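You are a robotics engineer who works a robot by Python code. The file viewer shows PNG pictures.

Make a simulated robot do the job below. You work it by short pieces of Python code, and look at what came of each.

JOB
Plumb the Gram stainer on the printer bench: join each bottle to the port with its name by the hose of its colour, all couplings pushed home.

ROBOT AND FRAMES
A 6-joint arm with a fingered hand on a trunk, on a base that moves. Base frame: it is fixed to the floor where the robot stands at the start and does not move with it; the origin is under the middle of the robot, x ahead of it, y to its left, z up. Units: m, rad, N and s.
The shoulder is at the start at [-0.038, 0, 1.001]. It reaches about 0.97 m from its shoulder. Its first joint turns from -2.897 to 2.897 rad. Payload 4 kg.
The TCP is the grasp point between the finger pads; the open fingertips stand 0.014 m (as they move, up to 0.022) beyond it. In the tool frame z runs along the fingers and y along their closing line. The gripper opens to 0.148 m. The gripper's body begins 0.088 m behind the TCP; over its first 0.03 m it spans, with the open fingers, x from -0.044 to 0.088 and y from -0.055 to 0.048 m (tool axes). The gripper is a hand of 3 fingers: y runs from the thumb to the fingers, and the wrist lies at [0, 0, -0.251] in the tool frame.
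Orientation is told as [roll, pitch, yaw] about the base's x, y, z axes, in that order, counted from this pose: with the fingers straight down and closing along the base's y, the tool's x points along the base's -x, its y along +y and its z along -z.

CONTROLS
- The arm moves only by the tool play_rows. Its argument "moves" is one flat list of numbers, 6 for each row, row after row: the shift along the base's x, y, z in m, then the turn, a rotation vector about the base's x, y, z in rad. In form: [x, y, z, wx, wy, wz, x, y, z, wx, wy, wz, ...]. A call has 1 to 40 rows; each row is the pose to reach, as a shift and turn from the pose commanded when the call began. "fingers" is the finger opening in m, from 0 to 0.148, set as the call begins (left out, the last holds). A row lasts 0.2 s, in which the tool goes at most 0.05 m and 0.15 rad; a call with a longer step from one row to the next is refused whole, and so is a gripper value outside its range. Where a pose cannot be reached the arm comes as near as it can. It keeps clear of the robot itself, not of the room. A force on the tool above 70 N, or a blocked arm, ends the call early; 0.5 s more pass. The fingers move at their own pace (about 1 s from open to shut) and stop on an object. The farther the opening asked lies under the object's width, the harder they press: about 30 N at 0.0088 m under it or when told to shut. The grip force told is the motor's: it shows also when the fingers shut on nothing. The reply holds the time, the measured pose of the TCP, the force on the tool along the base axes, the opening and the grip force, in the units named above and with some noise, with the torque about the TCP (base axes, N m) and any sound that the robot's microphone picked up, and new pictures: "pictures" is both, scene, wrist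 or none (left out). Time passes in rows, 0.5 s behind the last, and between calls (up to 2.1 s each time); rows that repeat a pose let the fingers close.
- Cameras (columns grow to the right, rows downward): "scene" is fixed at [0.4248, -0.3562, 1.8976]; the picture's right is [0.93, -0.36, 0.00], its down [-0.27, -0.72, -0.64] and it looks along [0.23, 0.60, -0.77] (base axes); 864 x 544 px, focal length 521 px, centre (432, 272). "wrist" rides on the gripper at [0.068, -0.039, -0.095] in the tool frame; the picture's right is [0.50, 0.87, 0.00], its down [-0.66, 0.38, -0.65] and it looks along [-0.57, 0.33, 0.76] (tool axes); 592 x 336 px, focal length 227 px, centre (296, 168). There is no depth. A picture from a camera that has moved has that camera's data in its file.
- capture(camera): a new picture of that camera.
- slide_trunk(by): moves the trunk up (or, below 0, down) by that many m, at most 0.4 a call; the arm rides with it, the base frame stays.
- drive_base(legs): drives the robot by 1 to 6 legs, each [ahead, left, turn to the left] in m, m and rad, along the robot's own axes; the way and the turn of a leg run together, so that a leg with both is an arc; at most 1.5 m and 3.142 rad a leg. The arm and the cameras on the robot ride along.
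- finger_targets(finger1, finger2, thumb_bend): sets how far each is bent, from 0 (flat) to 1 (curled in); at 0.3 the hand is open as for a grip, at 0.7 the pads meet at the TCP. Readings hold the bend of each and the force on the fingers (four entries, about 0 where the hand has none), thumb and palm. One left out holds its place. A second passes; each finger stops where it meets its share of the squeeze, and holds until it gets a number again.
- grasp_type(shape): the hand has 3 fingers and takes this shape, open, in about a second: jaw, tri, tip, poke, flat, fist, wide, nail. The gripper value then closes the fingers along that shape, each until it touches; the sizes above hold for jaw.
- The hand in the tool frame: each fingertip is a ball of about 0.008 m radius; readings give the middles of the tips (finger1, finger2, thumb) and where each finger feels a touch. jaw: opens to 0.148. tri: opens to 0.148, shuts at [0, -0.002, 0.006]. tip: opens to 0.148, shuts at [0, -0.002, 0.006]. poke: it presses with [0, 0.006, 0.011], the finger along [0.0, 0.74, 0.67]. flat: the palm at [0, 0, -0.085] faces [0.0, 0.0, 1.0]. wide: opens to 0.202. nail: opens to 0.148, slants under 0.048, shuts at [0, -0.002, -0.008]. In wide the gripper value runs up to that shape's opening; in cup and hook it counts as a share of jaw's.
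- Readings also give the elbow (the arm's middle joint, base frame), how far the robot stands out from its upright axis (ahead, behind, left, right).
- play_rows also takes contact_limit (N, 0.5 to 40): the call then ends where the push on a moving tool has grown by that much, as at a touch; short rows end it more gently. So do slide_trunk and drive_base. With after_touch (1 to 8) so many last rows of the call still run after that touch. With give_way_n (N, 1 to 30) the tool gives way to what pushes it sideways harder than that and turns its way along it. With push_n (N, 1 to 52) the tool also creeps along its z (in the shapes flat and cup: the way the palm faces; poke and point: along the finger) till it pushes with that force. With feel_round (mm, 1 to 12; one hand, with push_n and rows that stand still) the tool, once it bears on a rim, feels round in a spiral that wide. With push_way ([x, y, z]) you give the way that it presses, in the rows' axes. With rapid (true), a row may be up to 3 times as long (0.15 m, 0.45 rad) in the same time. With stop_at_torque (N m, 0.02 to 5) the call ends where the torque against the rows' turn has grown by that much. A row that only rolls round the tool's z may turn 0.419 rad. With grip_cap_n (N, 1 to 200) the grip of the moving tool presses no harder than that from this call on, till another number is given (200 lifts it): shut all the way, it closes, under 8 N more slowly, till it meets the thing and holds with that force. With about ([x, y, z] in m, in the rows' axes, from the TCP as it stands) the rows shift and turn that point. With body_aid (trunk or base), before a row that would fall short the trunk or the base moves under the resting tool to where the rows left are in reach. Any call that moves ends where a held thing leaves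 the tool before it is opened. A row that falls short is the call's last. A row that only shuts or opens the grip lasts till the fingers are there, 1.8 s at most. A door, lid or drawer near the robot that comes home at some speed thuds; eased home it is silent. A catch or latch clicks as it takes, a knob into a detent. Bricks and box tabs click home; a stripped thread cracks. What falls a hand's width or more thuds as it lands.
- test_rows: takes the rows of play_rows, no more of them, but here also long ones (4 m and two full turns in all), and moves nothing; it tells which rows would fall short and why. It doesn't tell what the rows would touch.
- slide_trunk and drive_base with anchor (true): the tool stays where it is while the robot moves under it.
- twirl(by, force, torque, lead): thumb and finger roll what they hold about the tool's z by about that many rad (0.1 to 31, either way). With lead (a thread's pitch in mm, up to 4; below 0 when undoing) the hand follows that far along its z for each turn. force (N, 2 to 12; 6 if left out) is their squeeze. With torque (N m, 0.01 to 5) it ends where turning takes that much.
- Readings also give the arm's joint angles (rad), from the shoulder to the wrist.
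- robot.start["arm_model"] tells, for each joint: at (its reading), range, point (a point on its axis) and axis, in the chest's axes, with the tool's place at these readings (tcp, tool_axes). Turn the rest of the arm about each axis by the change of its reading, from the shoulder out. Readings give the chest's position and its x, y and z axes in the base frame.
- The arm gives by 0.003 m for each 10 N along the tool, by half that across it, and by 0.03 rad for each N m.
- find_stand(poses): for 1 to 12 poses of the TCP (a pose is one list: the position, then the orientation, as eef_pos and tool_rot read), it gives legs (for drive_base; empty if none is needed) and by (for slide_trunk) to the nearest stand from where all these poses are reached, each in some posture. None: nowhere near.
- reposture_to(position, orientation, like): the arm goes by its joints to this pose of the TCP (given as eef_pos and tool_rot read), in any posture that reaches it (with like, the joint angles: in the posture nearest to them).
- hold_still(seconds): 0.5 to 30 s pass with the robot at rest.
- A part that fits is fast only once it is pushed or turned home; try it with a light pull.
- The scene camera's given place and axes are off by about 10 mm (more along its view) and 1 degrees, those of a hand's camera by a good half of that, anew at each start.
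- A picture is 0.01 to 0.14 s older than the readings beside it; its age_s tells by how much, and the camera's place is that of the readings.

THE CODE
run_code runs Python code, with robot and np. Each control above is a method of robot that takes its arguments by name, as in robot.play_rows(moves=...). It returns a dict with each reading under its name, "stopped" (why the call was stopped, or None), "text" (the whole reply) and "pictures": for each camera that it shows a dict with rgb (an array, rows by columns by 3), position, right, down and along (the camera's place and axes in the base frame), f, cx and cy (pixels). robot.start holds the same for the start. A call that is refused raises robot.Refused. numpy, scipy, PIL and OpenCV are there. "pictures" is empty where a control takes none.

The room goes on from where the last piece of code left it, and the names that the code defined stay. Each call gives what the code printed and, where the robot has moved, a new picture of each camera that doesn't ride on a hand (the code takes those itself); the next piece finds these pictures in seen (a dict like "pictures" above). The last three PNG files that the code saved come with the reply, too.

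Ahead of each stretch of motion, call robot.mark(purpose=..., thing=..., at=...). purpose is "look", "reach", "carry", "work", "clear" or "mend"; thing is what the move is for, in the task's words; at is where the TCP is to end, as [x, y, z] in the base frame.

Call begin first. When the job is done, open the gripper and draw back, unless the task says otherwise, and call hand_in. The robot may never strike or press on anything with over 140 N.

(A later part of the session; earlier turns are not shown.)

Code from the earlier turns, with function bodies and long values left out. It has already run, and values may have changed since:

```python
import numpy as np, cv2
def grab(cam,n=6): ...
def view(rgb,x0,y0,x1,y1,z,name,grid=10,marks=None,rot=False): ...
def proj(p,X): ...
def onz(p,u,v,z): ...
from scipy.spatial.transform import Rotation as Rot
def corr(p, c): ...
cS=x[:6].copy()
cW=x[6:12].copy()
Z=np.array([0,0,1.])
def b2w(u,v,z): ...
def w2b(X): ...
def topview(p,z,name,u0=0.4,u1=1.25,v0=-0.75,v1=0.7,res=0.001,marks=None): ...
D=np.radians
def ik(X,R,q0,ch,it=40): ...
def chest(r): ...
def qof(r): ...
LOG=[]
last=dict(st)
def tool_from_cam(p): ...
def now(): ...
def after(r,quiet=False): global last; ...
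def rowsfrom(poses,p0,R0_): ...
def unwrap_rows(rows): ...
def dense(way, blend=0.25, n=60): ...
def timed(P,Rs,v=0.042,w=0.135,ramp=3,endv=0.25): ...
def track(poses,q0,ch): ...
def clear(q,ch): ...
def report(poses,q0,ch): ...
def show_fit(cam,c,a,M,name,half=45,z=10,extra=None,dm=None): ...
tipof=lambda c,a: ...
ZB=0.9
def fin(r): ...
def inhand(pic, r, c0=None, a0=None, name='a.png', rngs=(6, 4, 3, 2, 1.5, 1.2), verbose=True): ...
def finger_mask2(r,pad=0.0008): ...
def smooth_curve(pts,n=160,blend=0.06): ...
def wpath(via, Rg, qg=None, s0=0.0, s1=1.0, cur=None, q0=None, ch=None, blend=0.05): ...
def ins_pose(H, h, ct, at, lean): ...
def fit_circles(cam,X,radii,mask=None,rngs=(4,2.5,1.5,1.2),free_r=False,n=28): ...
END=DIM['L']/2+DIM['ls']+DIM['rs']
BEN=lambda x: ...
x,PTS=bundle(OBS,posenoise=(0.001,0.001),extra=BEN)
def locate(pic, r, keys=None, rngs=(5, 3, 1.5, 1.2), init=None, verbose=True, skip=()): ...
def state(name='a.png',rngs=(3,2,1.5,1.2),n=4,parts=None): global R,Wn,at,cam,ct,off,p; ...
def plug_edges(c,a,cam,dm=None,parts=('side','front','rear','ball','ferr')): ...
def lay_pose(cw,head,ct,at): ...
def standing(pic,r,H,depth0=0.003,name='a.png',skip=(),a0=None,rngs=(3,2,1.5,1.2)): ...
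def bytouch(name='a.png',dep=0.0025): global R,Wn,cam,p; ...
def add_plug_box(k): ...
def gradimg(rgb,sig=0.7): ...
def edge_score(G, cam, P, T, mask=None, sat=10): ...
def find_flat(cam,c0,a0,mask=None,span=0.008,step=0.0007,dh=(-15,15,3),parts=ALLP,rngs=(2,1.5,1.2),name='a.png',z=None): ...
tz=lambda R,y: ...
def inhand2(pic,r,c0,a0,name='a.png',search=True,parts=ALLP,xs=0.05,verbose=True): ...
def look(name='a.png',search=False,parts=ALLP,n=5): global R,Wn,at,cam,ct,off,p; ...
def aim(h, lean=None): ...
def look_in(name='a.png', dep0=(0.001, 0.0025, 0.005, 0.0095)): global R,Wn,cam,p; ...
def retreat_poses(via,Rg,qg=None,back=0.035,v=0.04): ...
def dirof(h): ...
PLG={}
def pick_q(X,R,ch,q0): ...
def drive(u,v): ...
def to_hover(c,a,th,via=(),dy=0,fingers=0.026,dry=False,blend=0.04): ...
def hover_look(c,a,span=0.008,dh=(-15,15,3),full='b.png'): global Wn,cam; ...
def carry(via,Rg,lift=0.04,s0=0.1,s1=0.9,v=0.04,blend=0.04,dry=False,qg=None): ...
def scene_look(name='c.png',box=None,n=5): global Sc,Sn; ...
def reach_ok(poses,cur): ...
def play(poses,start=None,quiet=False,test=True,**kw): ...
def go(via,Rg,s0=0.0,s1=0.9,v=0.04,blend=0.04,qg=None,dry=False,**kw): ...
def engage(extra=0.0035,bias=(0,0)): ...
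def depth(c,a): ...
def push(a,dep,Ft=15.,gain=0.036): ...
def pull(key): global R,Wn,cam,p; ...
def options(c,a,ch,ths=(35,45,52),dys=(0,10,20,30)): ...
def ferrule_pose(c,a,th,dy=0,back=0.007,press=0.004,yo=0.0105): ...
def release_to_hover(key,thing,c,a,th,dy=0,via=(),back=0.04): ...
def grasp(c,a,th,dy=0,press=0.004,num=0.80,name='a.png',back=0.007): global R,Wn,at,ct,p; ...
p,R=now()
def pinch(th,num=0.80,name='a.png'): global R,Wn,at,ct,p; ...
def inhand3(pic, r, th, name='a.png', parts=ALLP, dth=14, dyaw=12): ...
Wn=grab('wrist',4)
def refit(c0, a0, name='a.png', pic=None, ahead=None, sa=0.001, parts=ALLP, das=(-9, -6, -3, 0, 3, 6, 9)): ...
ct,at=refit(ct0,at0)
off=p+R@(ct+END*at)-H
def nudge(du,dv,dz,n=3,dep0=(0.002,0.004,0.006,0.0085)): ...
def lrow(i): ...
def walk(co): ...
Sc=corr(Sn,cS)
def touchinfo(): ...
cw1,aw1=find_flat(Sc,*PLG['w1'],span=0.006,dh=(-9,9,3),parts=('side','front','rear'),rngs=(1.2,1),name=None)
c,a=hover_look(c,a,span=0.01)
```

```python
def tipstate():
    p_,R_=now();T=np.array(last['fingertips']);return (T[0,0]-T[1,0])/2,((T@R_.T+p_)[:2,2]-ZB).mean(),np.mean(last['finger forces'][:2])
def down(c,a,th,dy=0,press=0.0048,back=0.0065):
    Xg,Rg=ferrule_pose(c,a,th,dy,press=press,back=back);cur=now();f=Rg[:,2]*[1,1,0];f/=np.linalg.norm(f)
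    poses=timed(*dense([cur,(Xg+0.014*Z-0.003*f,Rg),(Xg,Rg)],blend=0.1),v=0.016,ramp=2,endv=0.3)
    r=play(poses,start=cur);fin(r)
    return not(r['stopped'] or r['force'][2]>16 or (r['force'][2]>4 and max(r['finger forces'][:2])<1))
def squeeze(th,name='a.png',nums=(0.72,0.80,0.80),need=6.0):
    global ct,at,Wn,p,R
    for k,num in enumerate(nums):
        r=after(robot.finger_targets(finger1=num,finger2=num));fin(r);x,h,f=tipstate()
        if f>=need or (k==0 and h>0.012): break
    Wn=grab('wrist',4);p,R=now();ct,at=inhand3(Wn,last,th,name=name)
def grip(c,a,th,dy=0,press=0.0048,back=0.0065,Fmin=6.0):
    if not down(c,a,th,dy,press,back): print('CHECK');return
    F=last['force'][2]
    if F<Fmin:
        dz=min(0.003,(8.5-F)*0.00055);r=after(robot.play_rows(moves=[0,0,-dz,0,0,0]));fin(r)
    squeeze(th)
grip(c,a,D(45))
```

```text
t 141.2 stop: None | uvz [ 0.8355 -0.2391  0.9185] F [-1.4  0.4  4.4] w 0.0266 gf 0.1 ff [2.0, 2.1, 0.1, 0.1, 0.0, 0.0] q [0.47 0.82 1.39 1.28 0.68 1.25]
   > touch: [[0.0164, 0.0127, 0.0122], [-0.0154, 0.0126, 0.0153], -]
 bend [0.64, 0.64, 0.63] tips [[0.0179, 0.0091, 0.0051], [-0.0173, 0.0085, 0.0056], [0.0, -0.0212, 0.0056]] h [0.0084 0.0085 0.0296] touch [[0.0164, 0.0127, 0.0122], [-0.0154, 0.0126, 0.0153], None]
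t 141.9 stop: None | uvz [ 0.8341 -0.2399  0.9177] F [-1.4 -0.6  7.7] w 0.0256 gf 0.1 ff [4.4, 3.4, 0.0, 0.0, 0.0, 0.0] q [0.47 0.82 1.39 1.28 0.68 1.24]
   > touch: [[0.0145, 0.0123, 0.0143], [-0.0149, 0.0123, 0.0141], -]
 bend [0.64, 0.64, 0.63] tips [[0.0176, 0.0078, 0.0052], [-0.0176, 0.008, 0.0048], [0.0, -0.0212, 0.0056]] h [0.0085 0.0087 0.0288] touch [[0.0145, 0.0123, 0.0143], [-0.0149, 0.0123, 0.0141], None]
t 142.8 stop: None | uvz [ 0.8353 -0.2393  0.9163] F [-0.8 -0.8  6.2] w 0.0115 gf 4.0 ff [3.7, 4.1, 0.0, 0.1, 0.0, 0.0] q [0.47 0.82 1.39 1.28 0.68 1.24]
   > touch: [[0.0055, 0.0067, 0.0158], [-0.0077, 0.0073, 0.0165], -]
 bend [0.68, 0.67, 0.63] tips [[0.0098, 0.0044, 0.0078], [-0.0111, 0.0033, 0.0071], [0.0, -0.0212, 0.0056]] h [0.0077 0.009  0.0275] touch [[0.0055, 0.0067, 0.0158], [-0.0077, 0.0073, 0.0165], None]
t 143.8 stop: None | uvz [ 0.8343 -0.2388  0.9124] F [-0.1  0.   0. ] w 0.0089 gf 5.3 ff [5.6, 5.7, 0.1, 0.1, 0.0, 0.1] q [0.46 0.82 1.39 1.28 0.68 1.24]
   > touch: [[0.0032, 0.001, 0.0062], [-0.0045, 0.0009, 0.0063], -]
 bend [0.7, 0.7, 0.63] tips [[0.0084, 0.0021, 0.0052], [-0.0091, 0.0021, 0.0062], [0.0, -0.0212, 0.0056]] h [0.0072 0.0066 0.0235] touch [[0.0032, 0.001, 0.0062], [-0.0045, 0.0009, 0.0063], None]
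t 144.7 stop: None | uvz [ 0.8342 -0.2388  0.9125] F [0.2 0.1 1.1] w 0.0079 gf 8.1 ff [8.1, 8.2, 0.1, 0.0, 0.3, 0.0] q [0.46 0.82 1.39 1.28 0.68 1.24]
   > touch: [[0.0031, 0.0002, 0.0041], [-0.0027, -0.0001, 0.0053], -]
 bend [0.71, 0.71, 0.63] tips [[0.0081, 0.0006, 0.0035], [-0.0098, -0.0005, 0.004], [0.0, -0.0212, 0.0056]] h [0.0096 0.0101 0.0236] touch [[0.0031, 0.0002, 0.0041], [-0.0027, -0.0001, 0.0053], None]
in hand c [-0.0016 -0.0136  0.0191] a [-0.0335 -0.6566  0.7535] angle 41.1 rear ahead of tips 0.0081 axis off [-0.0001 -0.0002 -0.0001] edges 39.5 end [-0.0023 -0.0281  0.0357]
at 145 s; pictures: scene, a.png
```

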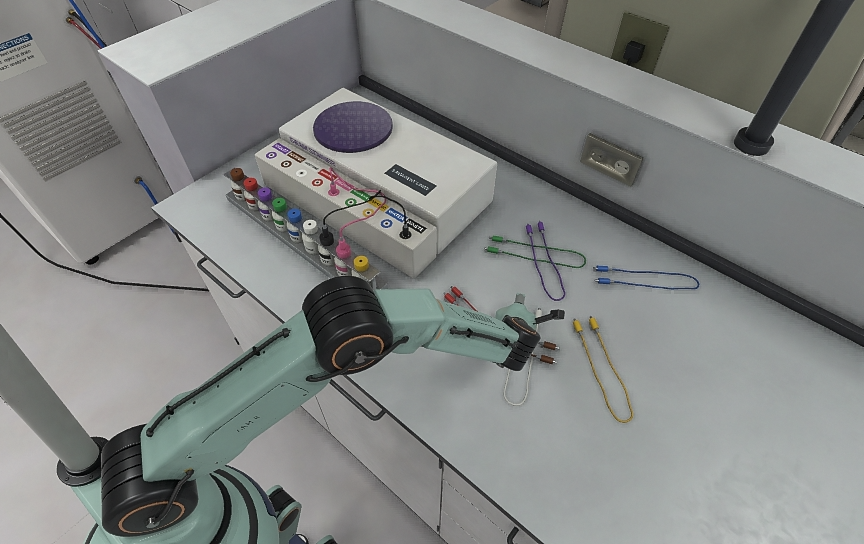

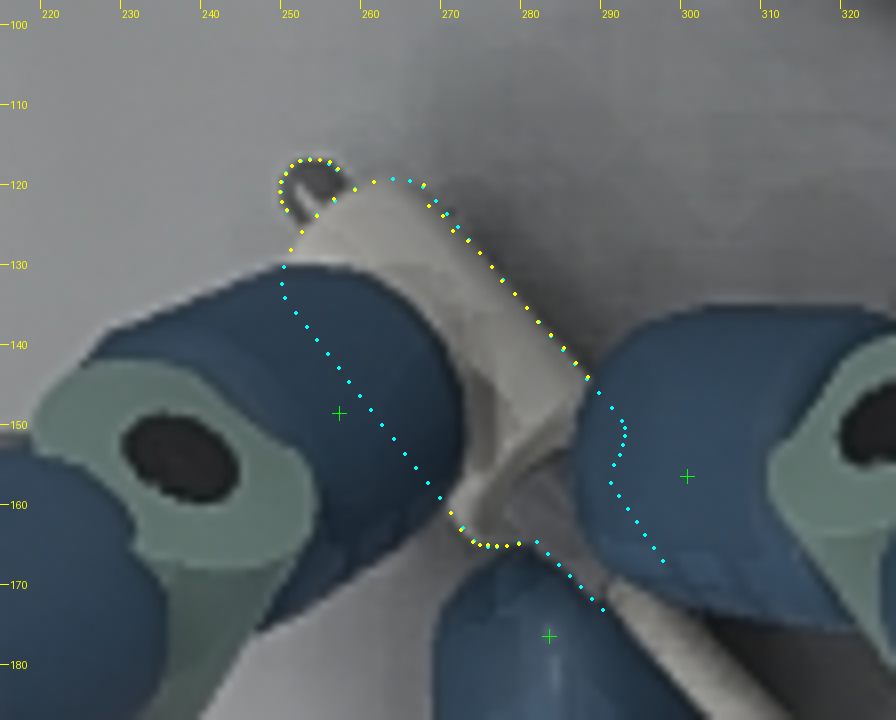

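```python
H=PTS['Cwhite'];SKIP=()
Xi,Ri=ins_pose(H,0.016,ct,at,D(188));print(w2b(Xi))
def trailR(lean):
    return ins_pose(H,0.0,ct,at,D(lean))[1]
via=[b2w(0.68,-0.22,1.08),b2w(0.53,-0.12,1.12),b2w(0.505,0.08,1.13),b2w(0.51,0.32,1.13)]
for ln in (215,235,255):
    print(ln);carry(via,trailR(ln),s0=0.05,s1=0.8,dry=True,blend=0.06)
q=pick_q(Xi,Ri,chest(last),qof(last));print(q,clear(q,chest(last)))
```

```text
[0.6806 0.2516 1.0627]
215
rows 33 err 0.0000 margin [1.94 1.04 0.12 1.63 1.31 1.67] min|j6| 0.38 maxstep 0.11 clear 0.040 (part 8,row 0) qend [-0.92 -0.02  2.12 -0.89  0.38  1.07]
235
rows 34 err 0.0000 margin [2.1  1.02 0.09 1.63 1.31 1.67] min|j6| 0.26 maxstep 0.12 clear 0.041 (part 8,row 0) qend [-0.76 -0.04  2.12  0.22  0.26 -0.38]
255
rows 36 err 0.0000 margin [2.25 1.07 0.12 1.63 1.31 1.67] min|j6| 0.53 maxstep 0.12 clear 0.040 (part 8,row 0) qend [-0.61  0.02  2.04  0.78  0.53 -1.26]
[-0.6591  0.3018  1.8547 -1.1222  0.4499  1.4847] (np.float64(0.05651328949972538), 9)
at 145 s; pictures: none, as the robot has not moved
```

```python
robot.mark(purpose='carry',thing='white hose coupling to the ACETONE bottle',at=Xi.tolist())
r=carry(via,trailR(222),s0=0.05,s1=0.8,blend=0.06);fin(r)
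scene_look('c.png',box=dict(u0=0.42,u1=1.0,v0=-0.45,v1=0.55,res=0.0008))
Wn=grab('wrist',4);view(Wn['rgb'],0,0,592,336,2,'b.png',grid=40)
```

```text
rows 33 err 0.0000 margin [2.   1.02 0.1  1.63 1.31 1.67] min|j6| 0.29 maxstep 0.12 clear 0.041 (part 8,row 0) qend [-0.87 -0.03  2.13 -0.64  0.29  0.7 ]
TEST: would fall short: row 29, 30, 31, 32, 33, 34 (row 29: joint 6 at its end (1 is at the shoulder); short by 0.025 m and 3.805 rad; another posture of the arm reaches the last pose; with body_aid the robot looks for a place from which the rows are in reach)
Traceback (most recent call last):
  File "code105", line 3, in <module>
    r=carry(via,trailR(222),s0=0.05,s1=0.8,blend=0.06);fin(r)
  File "code63", line 8, in carry
    return play(poses,start=cur)
  File "code64", line 9, in play
    if test and len(poses)>6 and not reach_ok(poses,cur): raise RuntimeError('not in reach')
                                                          ^^^^^^^^^^^^^^^^^^^^^^^^^^^^^^^^^^
RuntimeError: not in reach
at 145 s; pictures: scene
```

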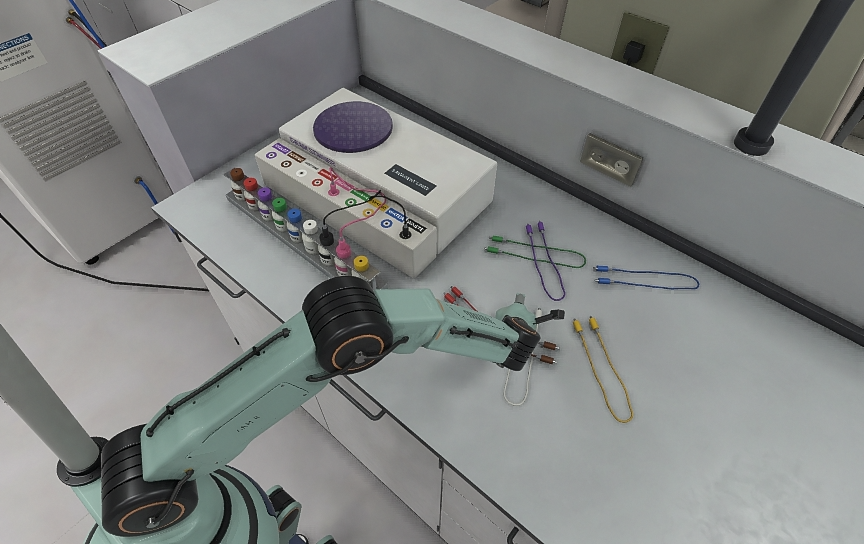

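```python
def carry_poses(via,Rg,lift=0.04,s0=0.1,s1=0.9,v=0.04,blend=0.04,qg=None):
    cur=now();X1=cur[0]+lift*Z
    P1,R1=dense([cur,(X1,cur[1])]);q1,_=ik(X1,cur[1],qof(last),chest(last))
    P,Rs=wpath(via,Rg,qg=qg,s0=s0,s1=s1,cur=(X1,cur[1]),q0=q1,blend=blend)
    return timed(np.vstack([P1,P]),np.vstack([R1,Rs]),v=v,ramp=4),cur
poses,cur=carry_poses(via,trailR(222),s0=0.05,s1=0.8,blend=0.06)
rows=rowsfrom(poses,*cur);Q,E=track(poses,qof(last),chest(last))
for k in range(20,len(rows)): print(k+1,rows[k].round(3),np.linalg.norm(rows[k,3:]).round(3),Q[k].round(2))
print(robot.test_rows(moves=rows.ravel().tolist())['text'])
```

```text
21 [-0.38   0.044  0.212 -1.18  -0.959  1.605] 2.211 [-0.12 -0.43  2.44 -0.18  0.39  0.86]
22 [-0.391  0.06   0.213 -1.206 -1.048  1.707] 2.338 [-0.18 -0.44  2.45 -0.25  0.37  0.83]
23 [-0.402  0.077  0.214 -1.228 -1.141  1.806] 2.464 [-0.25 -0.44  2.46 -0.31  0.36  0.81]
24 [-0.414  0.094  0.215 -1.247 -1.239  1.903] 2.591 [-0.32 -0.44  2.46 -0.38  0.35  0.79]
25 [-0.427  0.114  0.216 -1.262 -1.341  1.997] 2.717 [-0.38 -0.43  2.46 -0.44  0.33  0.77]
26 [-0.439  0.135  0.217 -1.271 -1.448  2.089] 2.842 [-0.45 -0.41  2.46 -0.5   0.32  0.75]
27 [-0.453  0.158  0.217 -1.275 -1.56   2.178] 2.967 [-0.52 -0.39  2.44 -0.56  0.3   0.73]
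28 [-0.467  0.186  0.217 -1.27  -1.678  2.264] 3.091 [-0.59 -0.34  2.42 -0.62  0.29  0.71]
29 [-0.485  0.22   0.217  1.212  1.743 -2.286] 3.12 [-0.66 -0.28  2.37 -0.64  0.29  0.7 ]
30 [-0.502  0.256  0.217  1.129  1.76  -2.255] 3.075 [-0.73 -0.21  2.31 -0.64  0.29  0.7 ]
31 [-0.52   0.291  0.217  1.058  1.776 -2.224] 3.036 [-0.79 -0.14  2.24 -0.64  0.29  0.7 ]
32 [-0.533  0.318  0.217  1.012  1.788 -2.2  ] 3.01 [-0.83 -0.09  2.19 -0.64  0.29  0.7 ]
33 [-0.542  0.335  0.217  0.984  1.796 -2.184] 2.994 [-0.85 -0.05  2.15 -0.64  0.29  0.7 ]
34 [-0.547  0.344  0.217  0.971  1.801 -2.176] 2.987 [-0.87 -0.03  2.13 -0.64  0.29  0.7 ]
would fall short: row 29, 30, 31, 32, 33, 34 (row 29: joint 6 at its end (1 is at the shoulder); short by 0.025 m and 3.805 rad; another posture of the arm reaches the last pose; with body_aid the robot looks for a place from which the rows are in reach)
fingertips at the last pose, as now bent (base frame): [[0.298, 0.525, 1.129], [0.314, 0.519, 1.129], [0.299, 0.509, 1.114]]
at 145 s; pictures: scene
```

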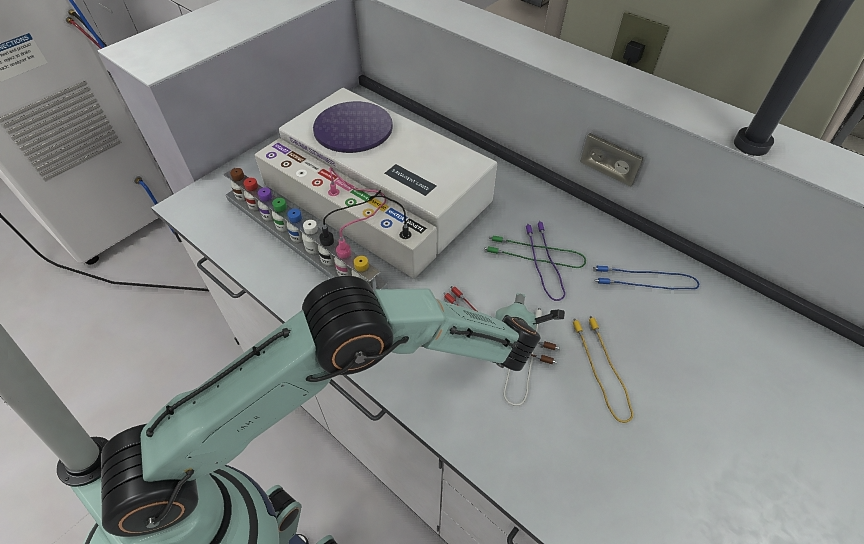

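```python
def rowsfrom(poses,p0,R0_):
    return unwrap_rows(np.array([np.r_[p_-p0,Rot.from_matrix(R_@R0_.T).as_rotvec()] for p_,R_ in poses]))
robot.mark(purpose='carry',thing='white hose coupling to the ACETONE bottle',at=Xi.tolist())
r=carry(via,trailR(222),s0=0.05,s1=0.8,blend=0.06);fin(r)
scene_look('c.png',box=dict(u0=0.42,u1=1.0,v0=-0.45,v1=0.55,res=0.0008))
Wn=grab('wrist',4);view(Wn['rgb'],0,0,592,336,2,'b.png',grid=40)
```

```text
rows 33 err 0.0000 margin [2.   1.02 0.1  1.63 1.31 1.67] min|j6| 0.29 maxstep 0.12 clear 0.041 (part 8,row 0) qend [-0.87 -0.03  2.13 -0.64  0.29  0.7 ]
t 151.9 stop: None | uvz [0.5111 0.3197 1.1299] F [ 0.  -0.1 -1.4] w 0.008 gf 8.1 ff [7.6, 8.0, 0.0, 0.0, 0.4, 0.0] q [-0.87 -0.04  2.12 -0.64  0.3   0.71]
   > touch: [[0.003, -0.001, 0.0056], [-0.0028, -0.0002, 0.0051], [0.0001, -0.0156, 0.0106]]
 bend [0.71, 0.71, 0.63] tips [[0.0081, 0.0006, 0.0035], [-0.0098, -0.0005, 0.004], [0.0, -0.0212, 0.0056]] h [0.2279 0.2262 0.2117] touch [[0.003, -0.001, 0.0056], [-0.0028, -0.0002, 0.0051], [0.0001, -0.0156, 0.0106]]
at 152 s; pictures: scene, c.png, b.png
```

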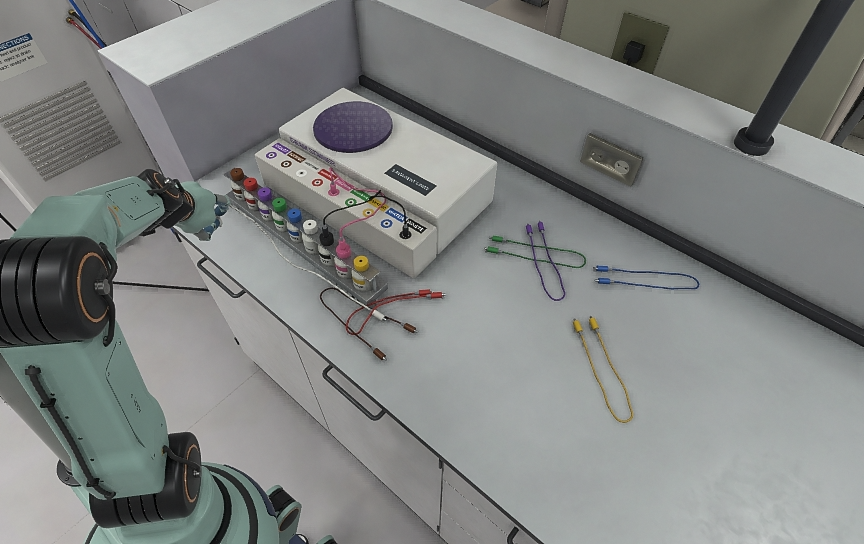

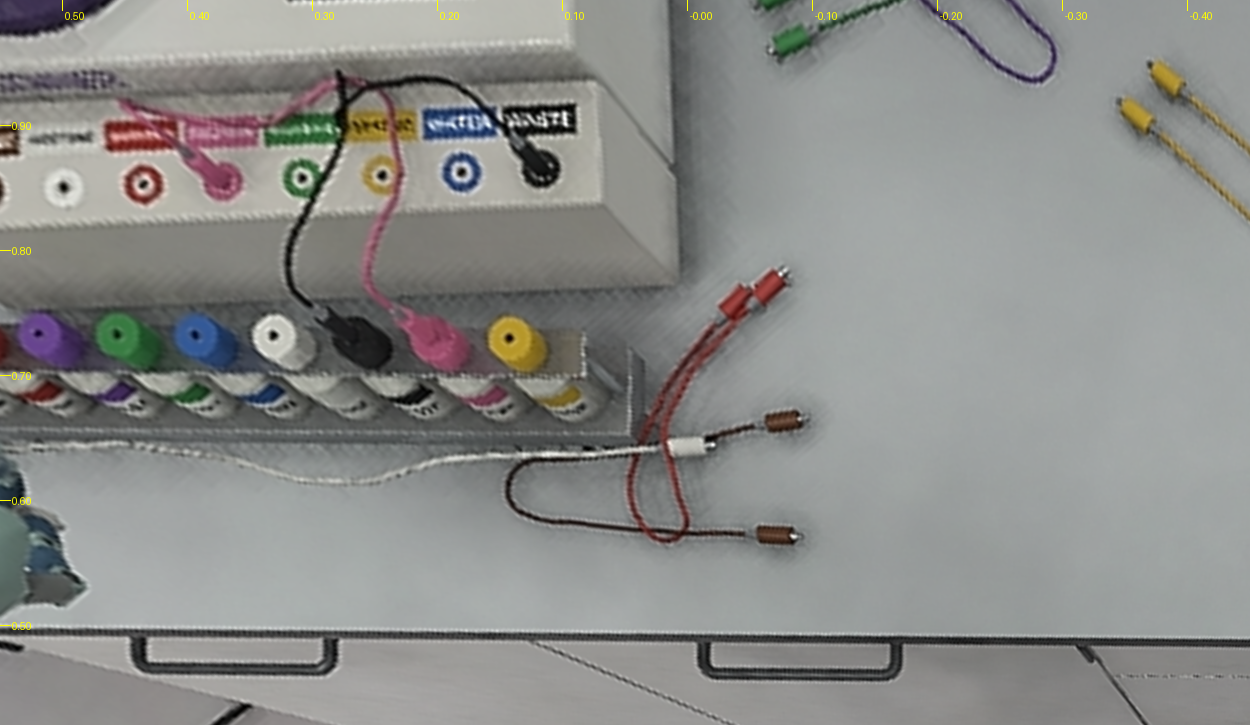

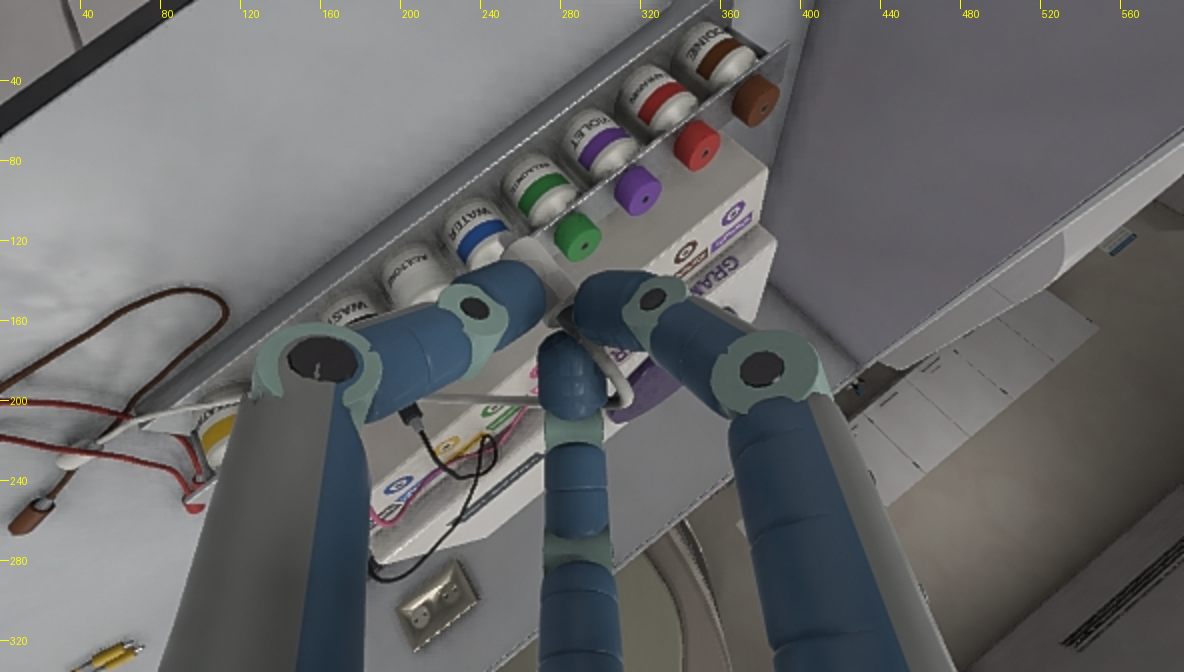

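```python
Sn=grab('scene',16);Sc=corr(Sn,cS);topview(Sc,0.904,'c.png',u0=0.52,u1=0.82,v0=-0.14,v1=0.22,res=0.0003)
Wn=grab('wrist',12);view(Wn['rgb'],0,130,140,280,7,'b.png',grid=20)
```

```text
at 152 s; pictures: c.png, b.png
```

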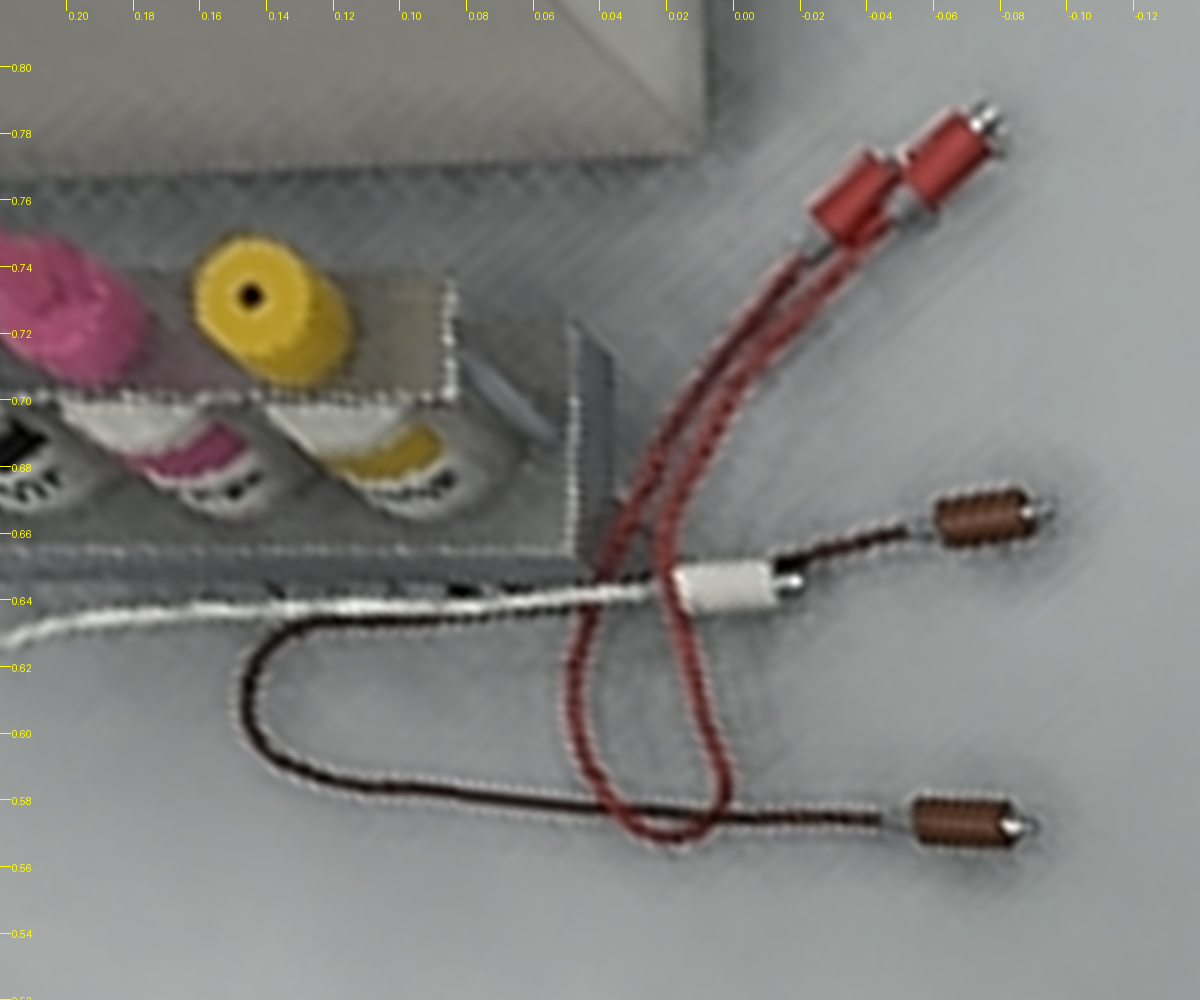

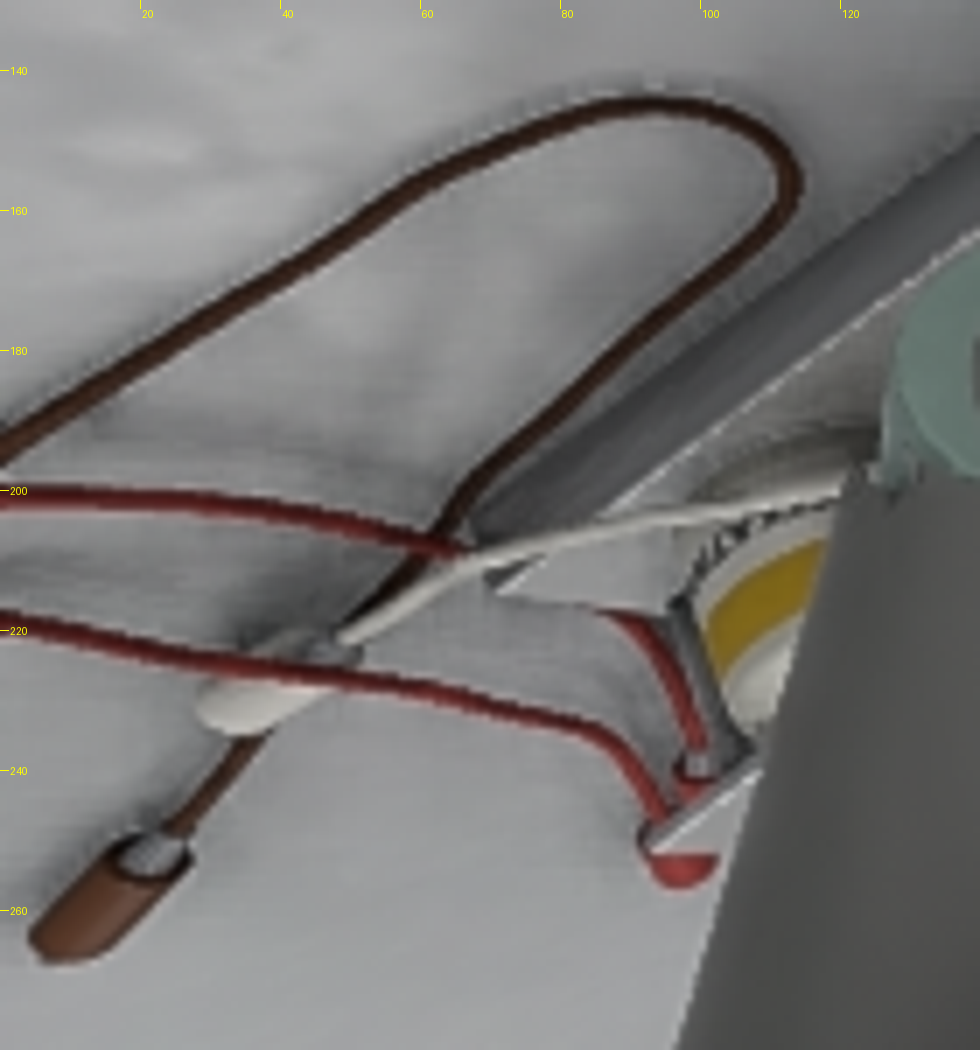

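```python
via=[b2w(0.54,0.15,1.20),b2w(0.585,0.0,1.26),b2w(0.585,-0.01,1.37)]
for ln in (170,185,200,222):
    print(ln);print(go(via,trailR(ln),s0=0,s1=0.9,blend=0.05,dry=True))
```

```text
170
rows 14 err 0.0000 margin [2.01 1.11 0.39 2.22 0.98 2.29] min|j6| 0.30 maxstep 0.08 clear 0.200 (part 9,row 1) qend [-0.31 -0.36  1.7  -0.41  1.03  0.62]
True
185
rows 14 err 0.0000 margin [2.01 1.08 0.39 2.22 1.06 2.3 ] min|j6| 0.30 maxstep 0.10 clear 0.199 (part 9,row 1) qend [-0.12 -0.39  1.73 -0.05  0.95  0.1 ]
True
200
rows 14 err 0.0000 margin [2.01 1.1  0.4  2.23 1.   2.31] min|j6| 0.30 maxstep 0.13 clear 0.199 (part 9,row 1) qend [ 0.06 -0.37  1.71  0.32  1.01 -0.43]
True
222
rows 14 err 0.0000 margin [2.01 1.21 0.42 2.22 0.75 2.  ] min|j6| 0.31 maxstep 0.20 clear 0.200 (part 9,row 1) qend [ 0.26 -0.26  1.61  0.65  1.26 -1.  ]
True
at 152 s; pictures: scene
```

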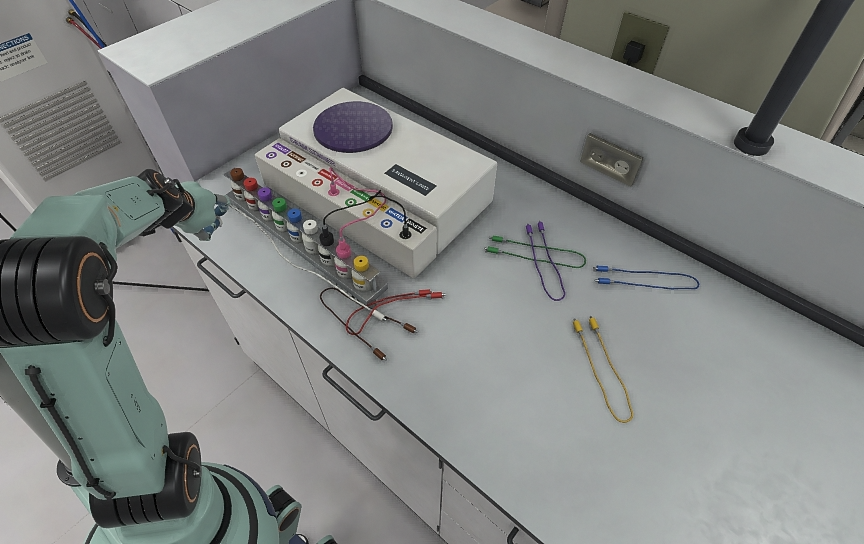

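```python
robot.mark(purpose='mend',thing='lift the white hose out of the red loop',at=via[-1].tolist())
r=go(via,trailR(178),s0=0,s1=0.9,blend=0.05,v=0.036);fin(r)
Sn=grab('scene',3);Sc=corr(Sn,cS);view(Sn['rgb'],200,120,500,420,3.5,'c.png',grid=20)
Wn=grab('wrist',3);view(Wn['rgb'],0,0,592,336,2,'b.png',grid=40)
```

```text
rows 15 err 0.0000 margin [2.01 1.09 0.39 2.22 1.04 2.3 ] min|j6| 0.30 maxstep 0.08 clear 0.199 (part 9,row 1) qend [-0.21 -0.38  1.72 -0.23  0.97  0.36]
t 155.7 stop: None | uvz [ 0.5859 -0.0105  1.3707] F [ 0.7 -0.  -0.4] w 0.008 gf 7.9 ff [7.6, 7.6, 0.1, 0.0, 0.6, 0.0] q [-0.2  -0.38  1.71 -0.21  0.97  0.33]
   > touch: [[0.0031, 0.0, 0.0051], [-0.0032, -0.0004, 0.0043], [-0.0004, -0.0158, 0.0108]]
 bend [0.71, 0.71, 0.63] tips [[0.0081, 0.0006, 0.0035], [-0.0098, -0.0005, 0.004], [0.0, -0.0212, 0.0056]] h [0.4688 0.467  0.4526] touch [[0.0031, 0.0, 0.0051], [-0.0032, -0.0004, 0.0043], [-0.0004, -0.0158, 0.0108]]
at 158 s; pictures: scene, c.png, b.png
```

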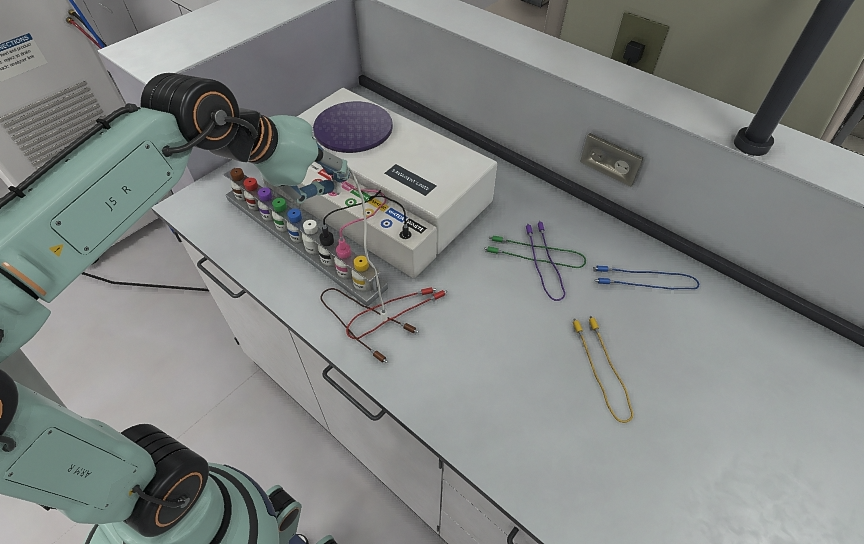

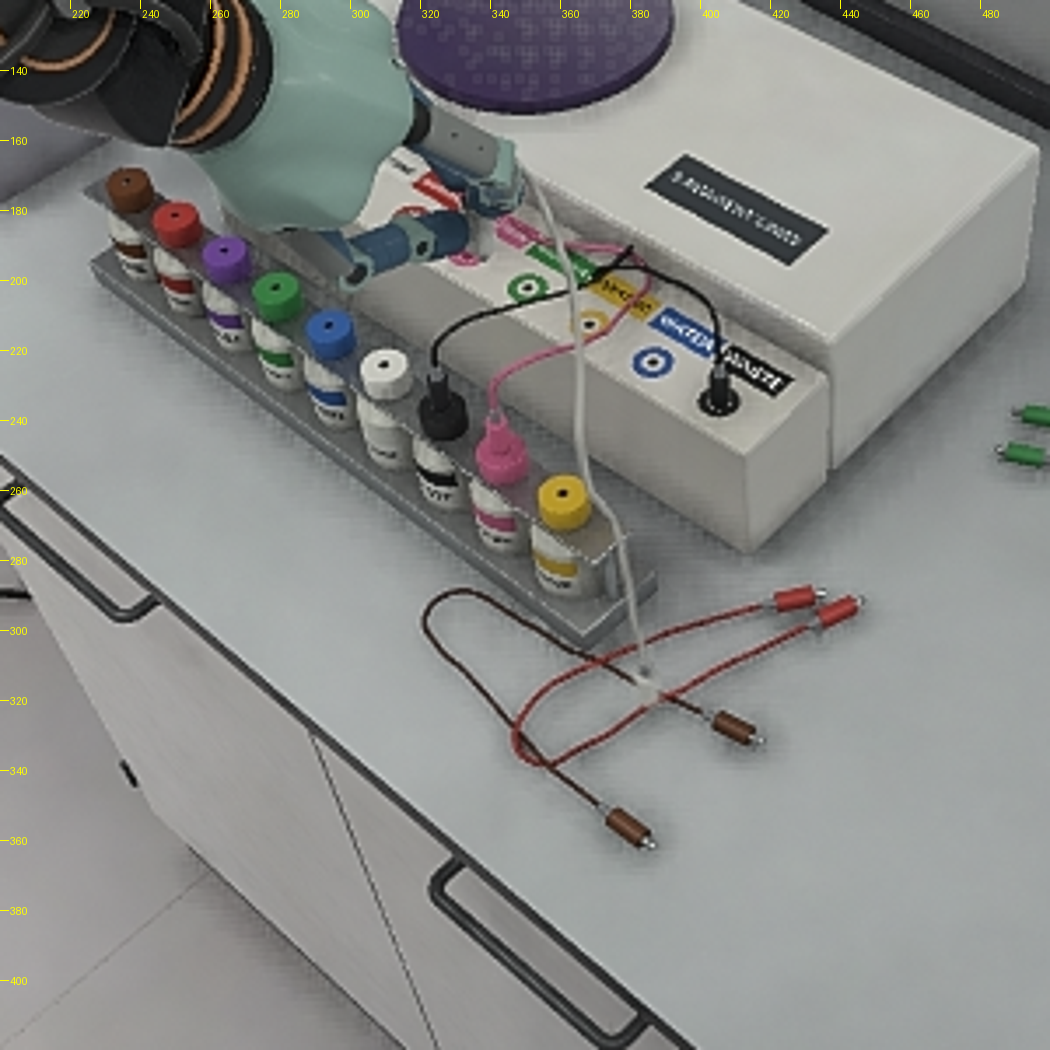

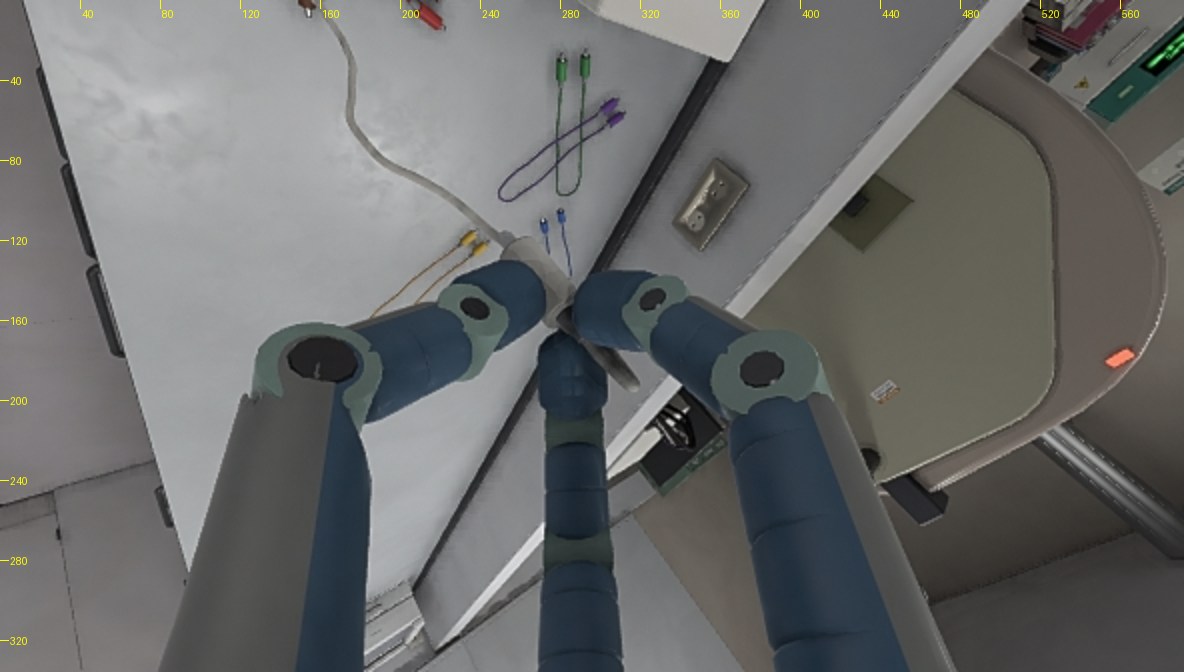

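```python
Sn=grab('scene',8);Sc=corr(Sn,cS);view(Sn['rgb'],360,290,410,340,16,'c.png',grid=5)
for z_ in (0.91,0.93,0.95,0.97,0.99,1.01,1.03): print(z_,w2b(onz(Sc,385,317,z_)))
Wn=grab('wrist',3);cam=corr(Wn,cW)
# hose points seen by both cameras
SP=np.array([[352,172],[357,180],[362,192],[364,205],[365,225],[366,245],[369,260],[375,270],[378,285],[381,300],[384,311]],float)
WP=np.array([[250,118],[235,107],[220,95],[200,86],[188,78],[178,67],[174,55],[176,40],[175,28],[170,16],[165,10]],float)
WPd=np.vstack([np.linspace(WP[i],WP[i+1],10) for i in range(len(WP)-1)])
for s_ in SP:
    zs=np.arange(0.92,1.42,0.001);X_=np.array([onz(Sc,s_[0],s_[1],z_) for z_ in zs]);uv=proj(cam,X_);d_=np.linalg.norm(uv[:,None]-WPd[None],axis=2).min(1);i_=d_.argmin();print(s_,w2b(X_[i_]).round(3),d_[i_].round(1))
```

```text
0.91 [ 0.6475 -0.0163  0.91  ]
0.93 [ 0.6388 -0.0264  0.93  ]
0.95 [ 0.6302 -0.0364  0.95  ]
0.97 [ 0.6215 -0.0465  0.97  ]
0.99 [ 0.6128 -0.0566  0.99  ]
1.01 [ 0.6041 -0.0666  1.01  ]
1.03 [ 0.5954 -0.0767  1.03  ]
[352. 172.] [ 0.623 -0.009  1.345] 61.2
[357. 180.] [ 0.625 -0.016  1.332] 46.4
[362. 192.] [ 0.623 -0.027  1.314] 25.3
[364. 205.] [ 0.615 -0.036  1.296] 2.2
[365. 225.] [ 0.608 -0.04   1.258] 0.7
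[366. 245.] [ 0.598 -0.048  1.222] 0.7
[369. 260.] [ 0.598 -0.05   1.183] 0.2
[375. 270.] [ 0.616 -0.041  1.131] 0.3
[378. 285.] [ 0.619 -0.04   1.08 ] 3.4
[381. 300.] [ 0.612 -0.052  1.047] 19.6
[384. 311.] [ 0.609 -0.06   1.02 ] 29.7
at 158 s; pictures: c.png
```

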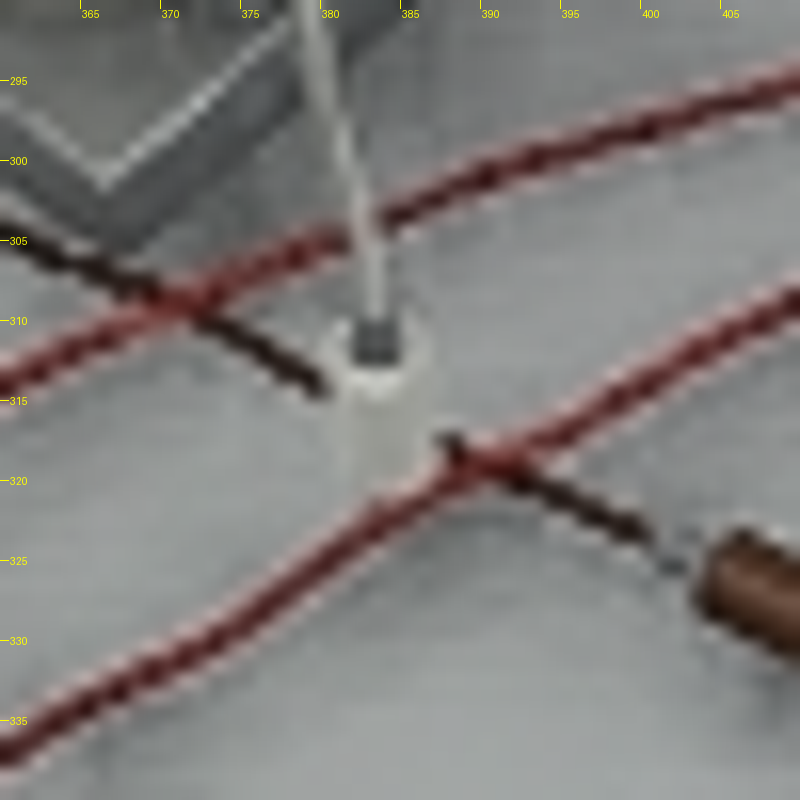

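```python
Xi,Ri=ins_pose(H,0.016,ct,at,D(188));cur=now()
way=[cur,(b2w(0.55,0.09,1.37),trailR(188)),(b2w(0.52,0.19,1.335),trailR(202)),(b2w(0.518,0.25,1.28),trailR(212)),(b2w(0.525,0.345,1.19),trailR(220)),(b2w(0.62,0.31,1.13),trailR(205)),(Xi+0.035*Z,Ri),(Xi,Ri)]
poses=timed(*dense(way,blend=0.25),v=0.028,ramp=4);ok,Q=report(poses,qof(last),chest(last));print(ok,Q[:,0].min(),reach_ok(poses,cur))
```

```text
rows 27 err 0.0000 margin [1.97 1.07 0.63 1.74 1.   1.52] min|j6| 0.43 maxstep 0.11 clear 0.057 (part 9,row 26) qend [-0.66  0.3   1.85 -1.12  0.45  1.48]
True -0.8956585698660829 True
at 158 s; pictures: scene
```

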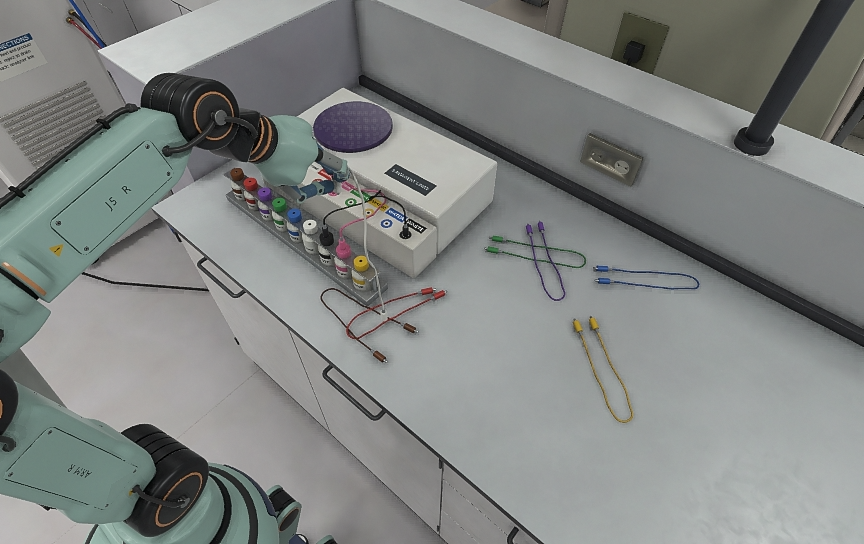

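```python
robot.mark(purpose='carry',thing='white hose coupling to the ACETONE bottle',at=Xi.tolist())
r=play(poses,start=cur);fin(r)
def look2(name='a.png',n=5):
    global ct,at,cam,p,R,off,Wn
    Wn=grab('wrist',n);cam,p,R=locate(Wn,last,skip=SKIP);ct,at=refit(ct,at,name=None);off=p+R@(ct+END*at)-H
    print('end-H',(w2b(off)*1e3).round(2),'axis',w2b(R@at).round(3))
    if name:
        g=dict(cam);g['rgb']=Wn['rgb'];show_fit(g,p+R@ct,R@at,None,name,half=40,z=9,extra=[H])
look2()
scene_look('c.png',box=dict(u0=0.42,u1=1.0,v0=-0.2,v1=0.6,res=0.0007))
```

```text
t 164.1 stop: None | uvz [0.6811 0.2527 1.063 ] F [-0.7  0.  -0.1] w 0.0079 gf 8.6 ff [7.8, 7.8, 0.1, 0.0, 0.4, 0.1] q [-0.66  0.3   1.86 -1.11  0.45  1.47]
   > touch: [[0.003, 0.0003, 0.0048], [-0.0029, 0.0002, 0.0053], [-0.0002, -0.0155, 0.0109]]
 bend [0.71, 0.71, 0.63] tips [[0.0081, 0.0006, 0.0035], [-0.0082, -0.0001, 0.0039], [0.0, -0.0212, 0.0056]] h [0.161  0.1598 0.1449] touch [[0.003, 0.0003, 0.0048], [-0.0029, 0.0002, 0.0053], [-0.0002, -0.0155, 0.0109]]
locate: shift [-0.6 -2.3 -0.7] rot [-0.1 -0.3 -1.3] edges 156 med err 0.15
in hand c [-0.0008 -0.0137  0.0179] a [ 0.0051 -0.6986  0.7155] angle 44.3 rear ahead of tips 0.0075 pivot moved [ 0.1  0.7 -0.4] score 28.5
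end-H [-2.44  0.02 16.51] axis [-0.063  0.029 -0.998]
at 164 s; pictures: scene, a.png, c.png
```

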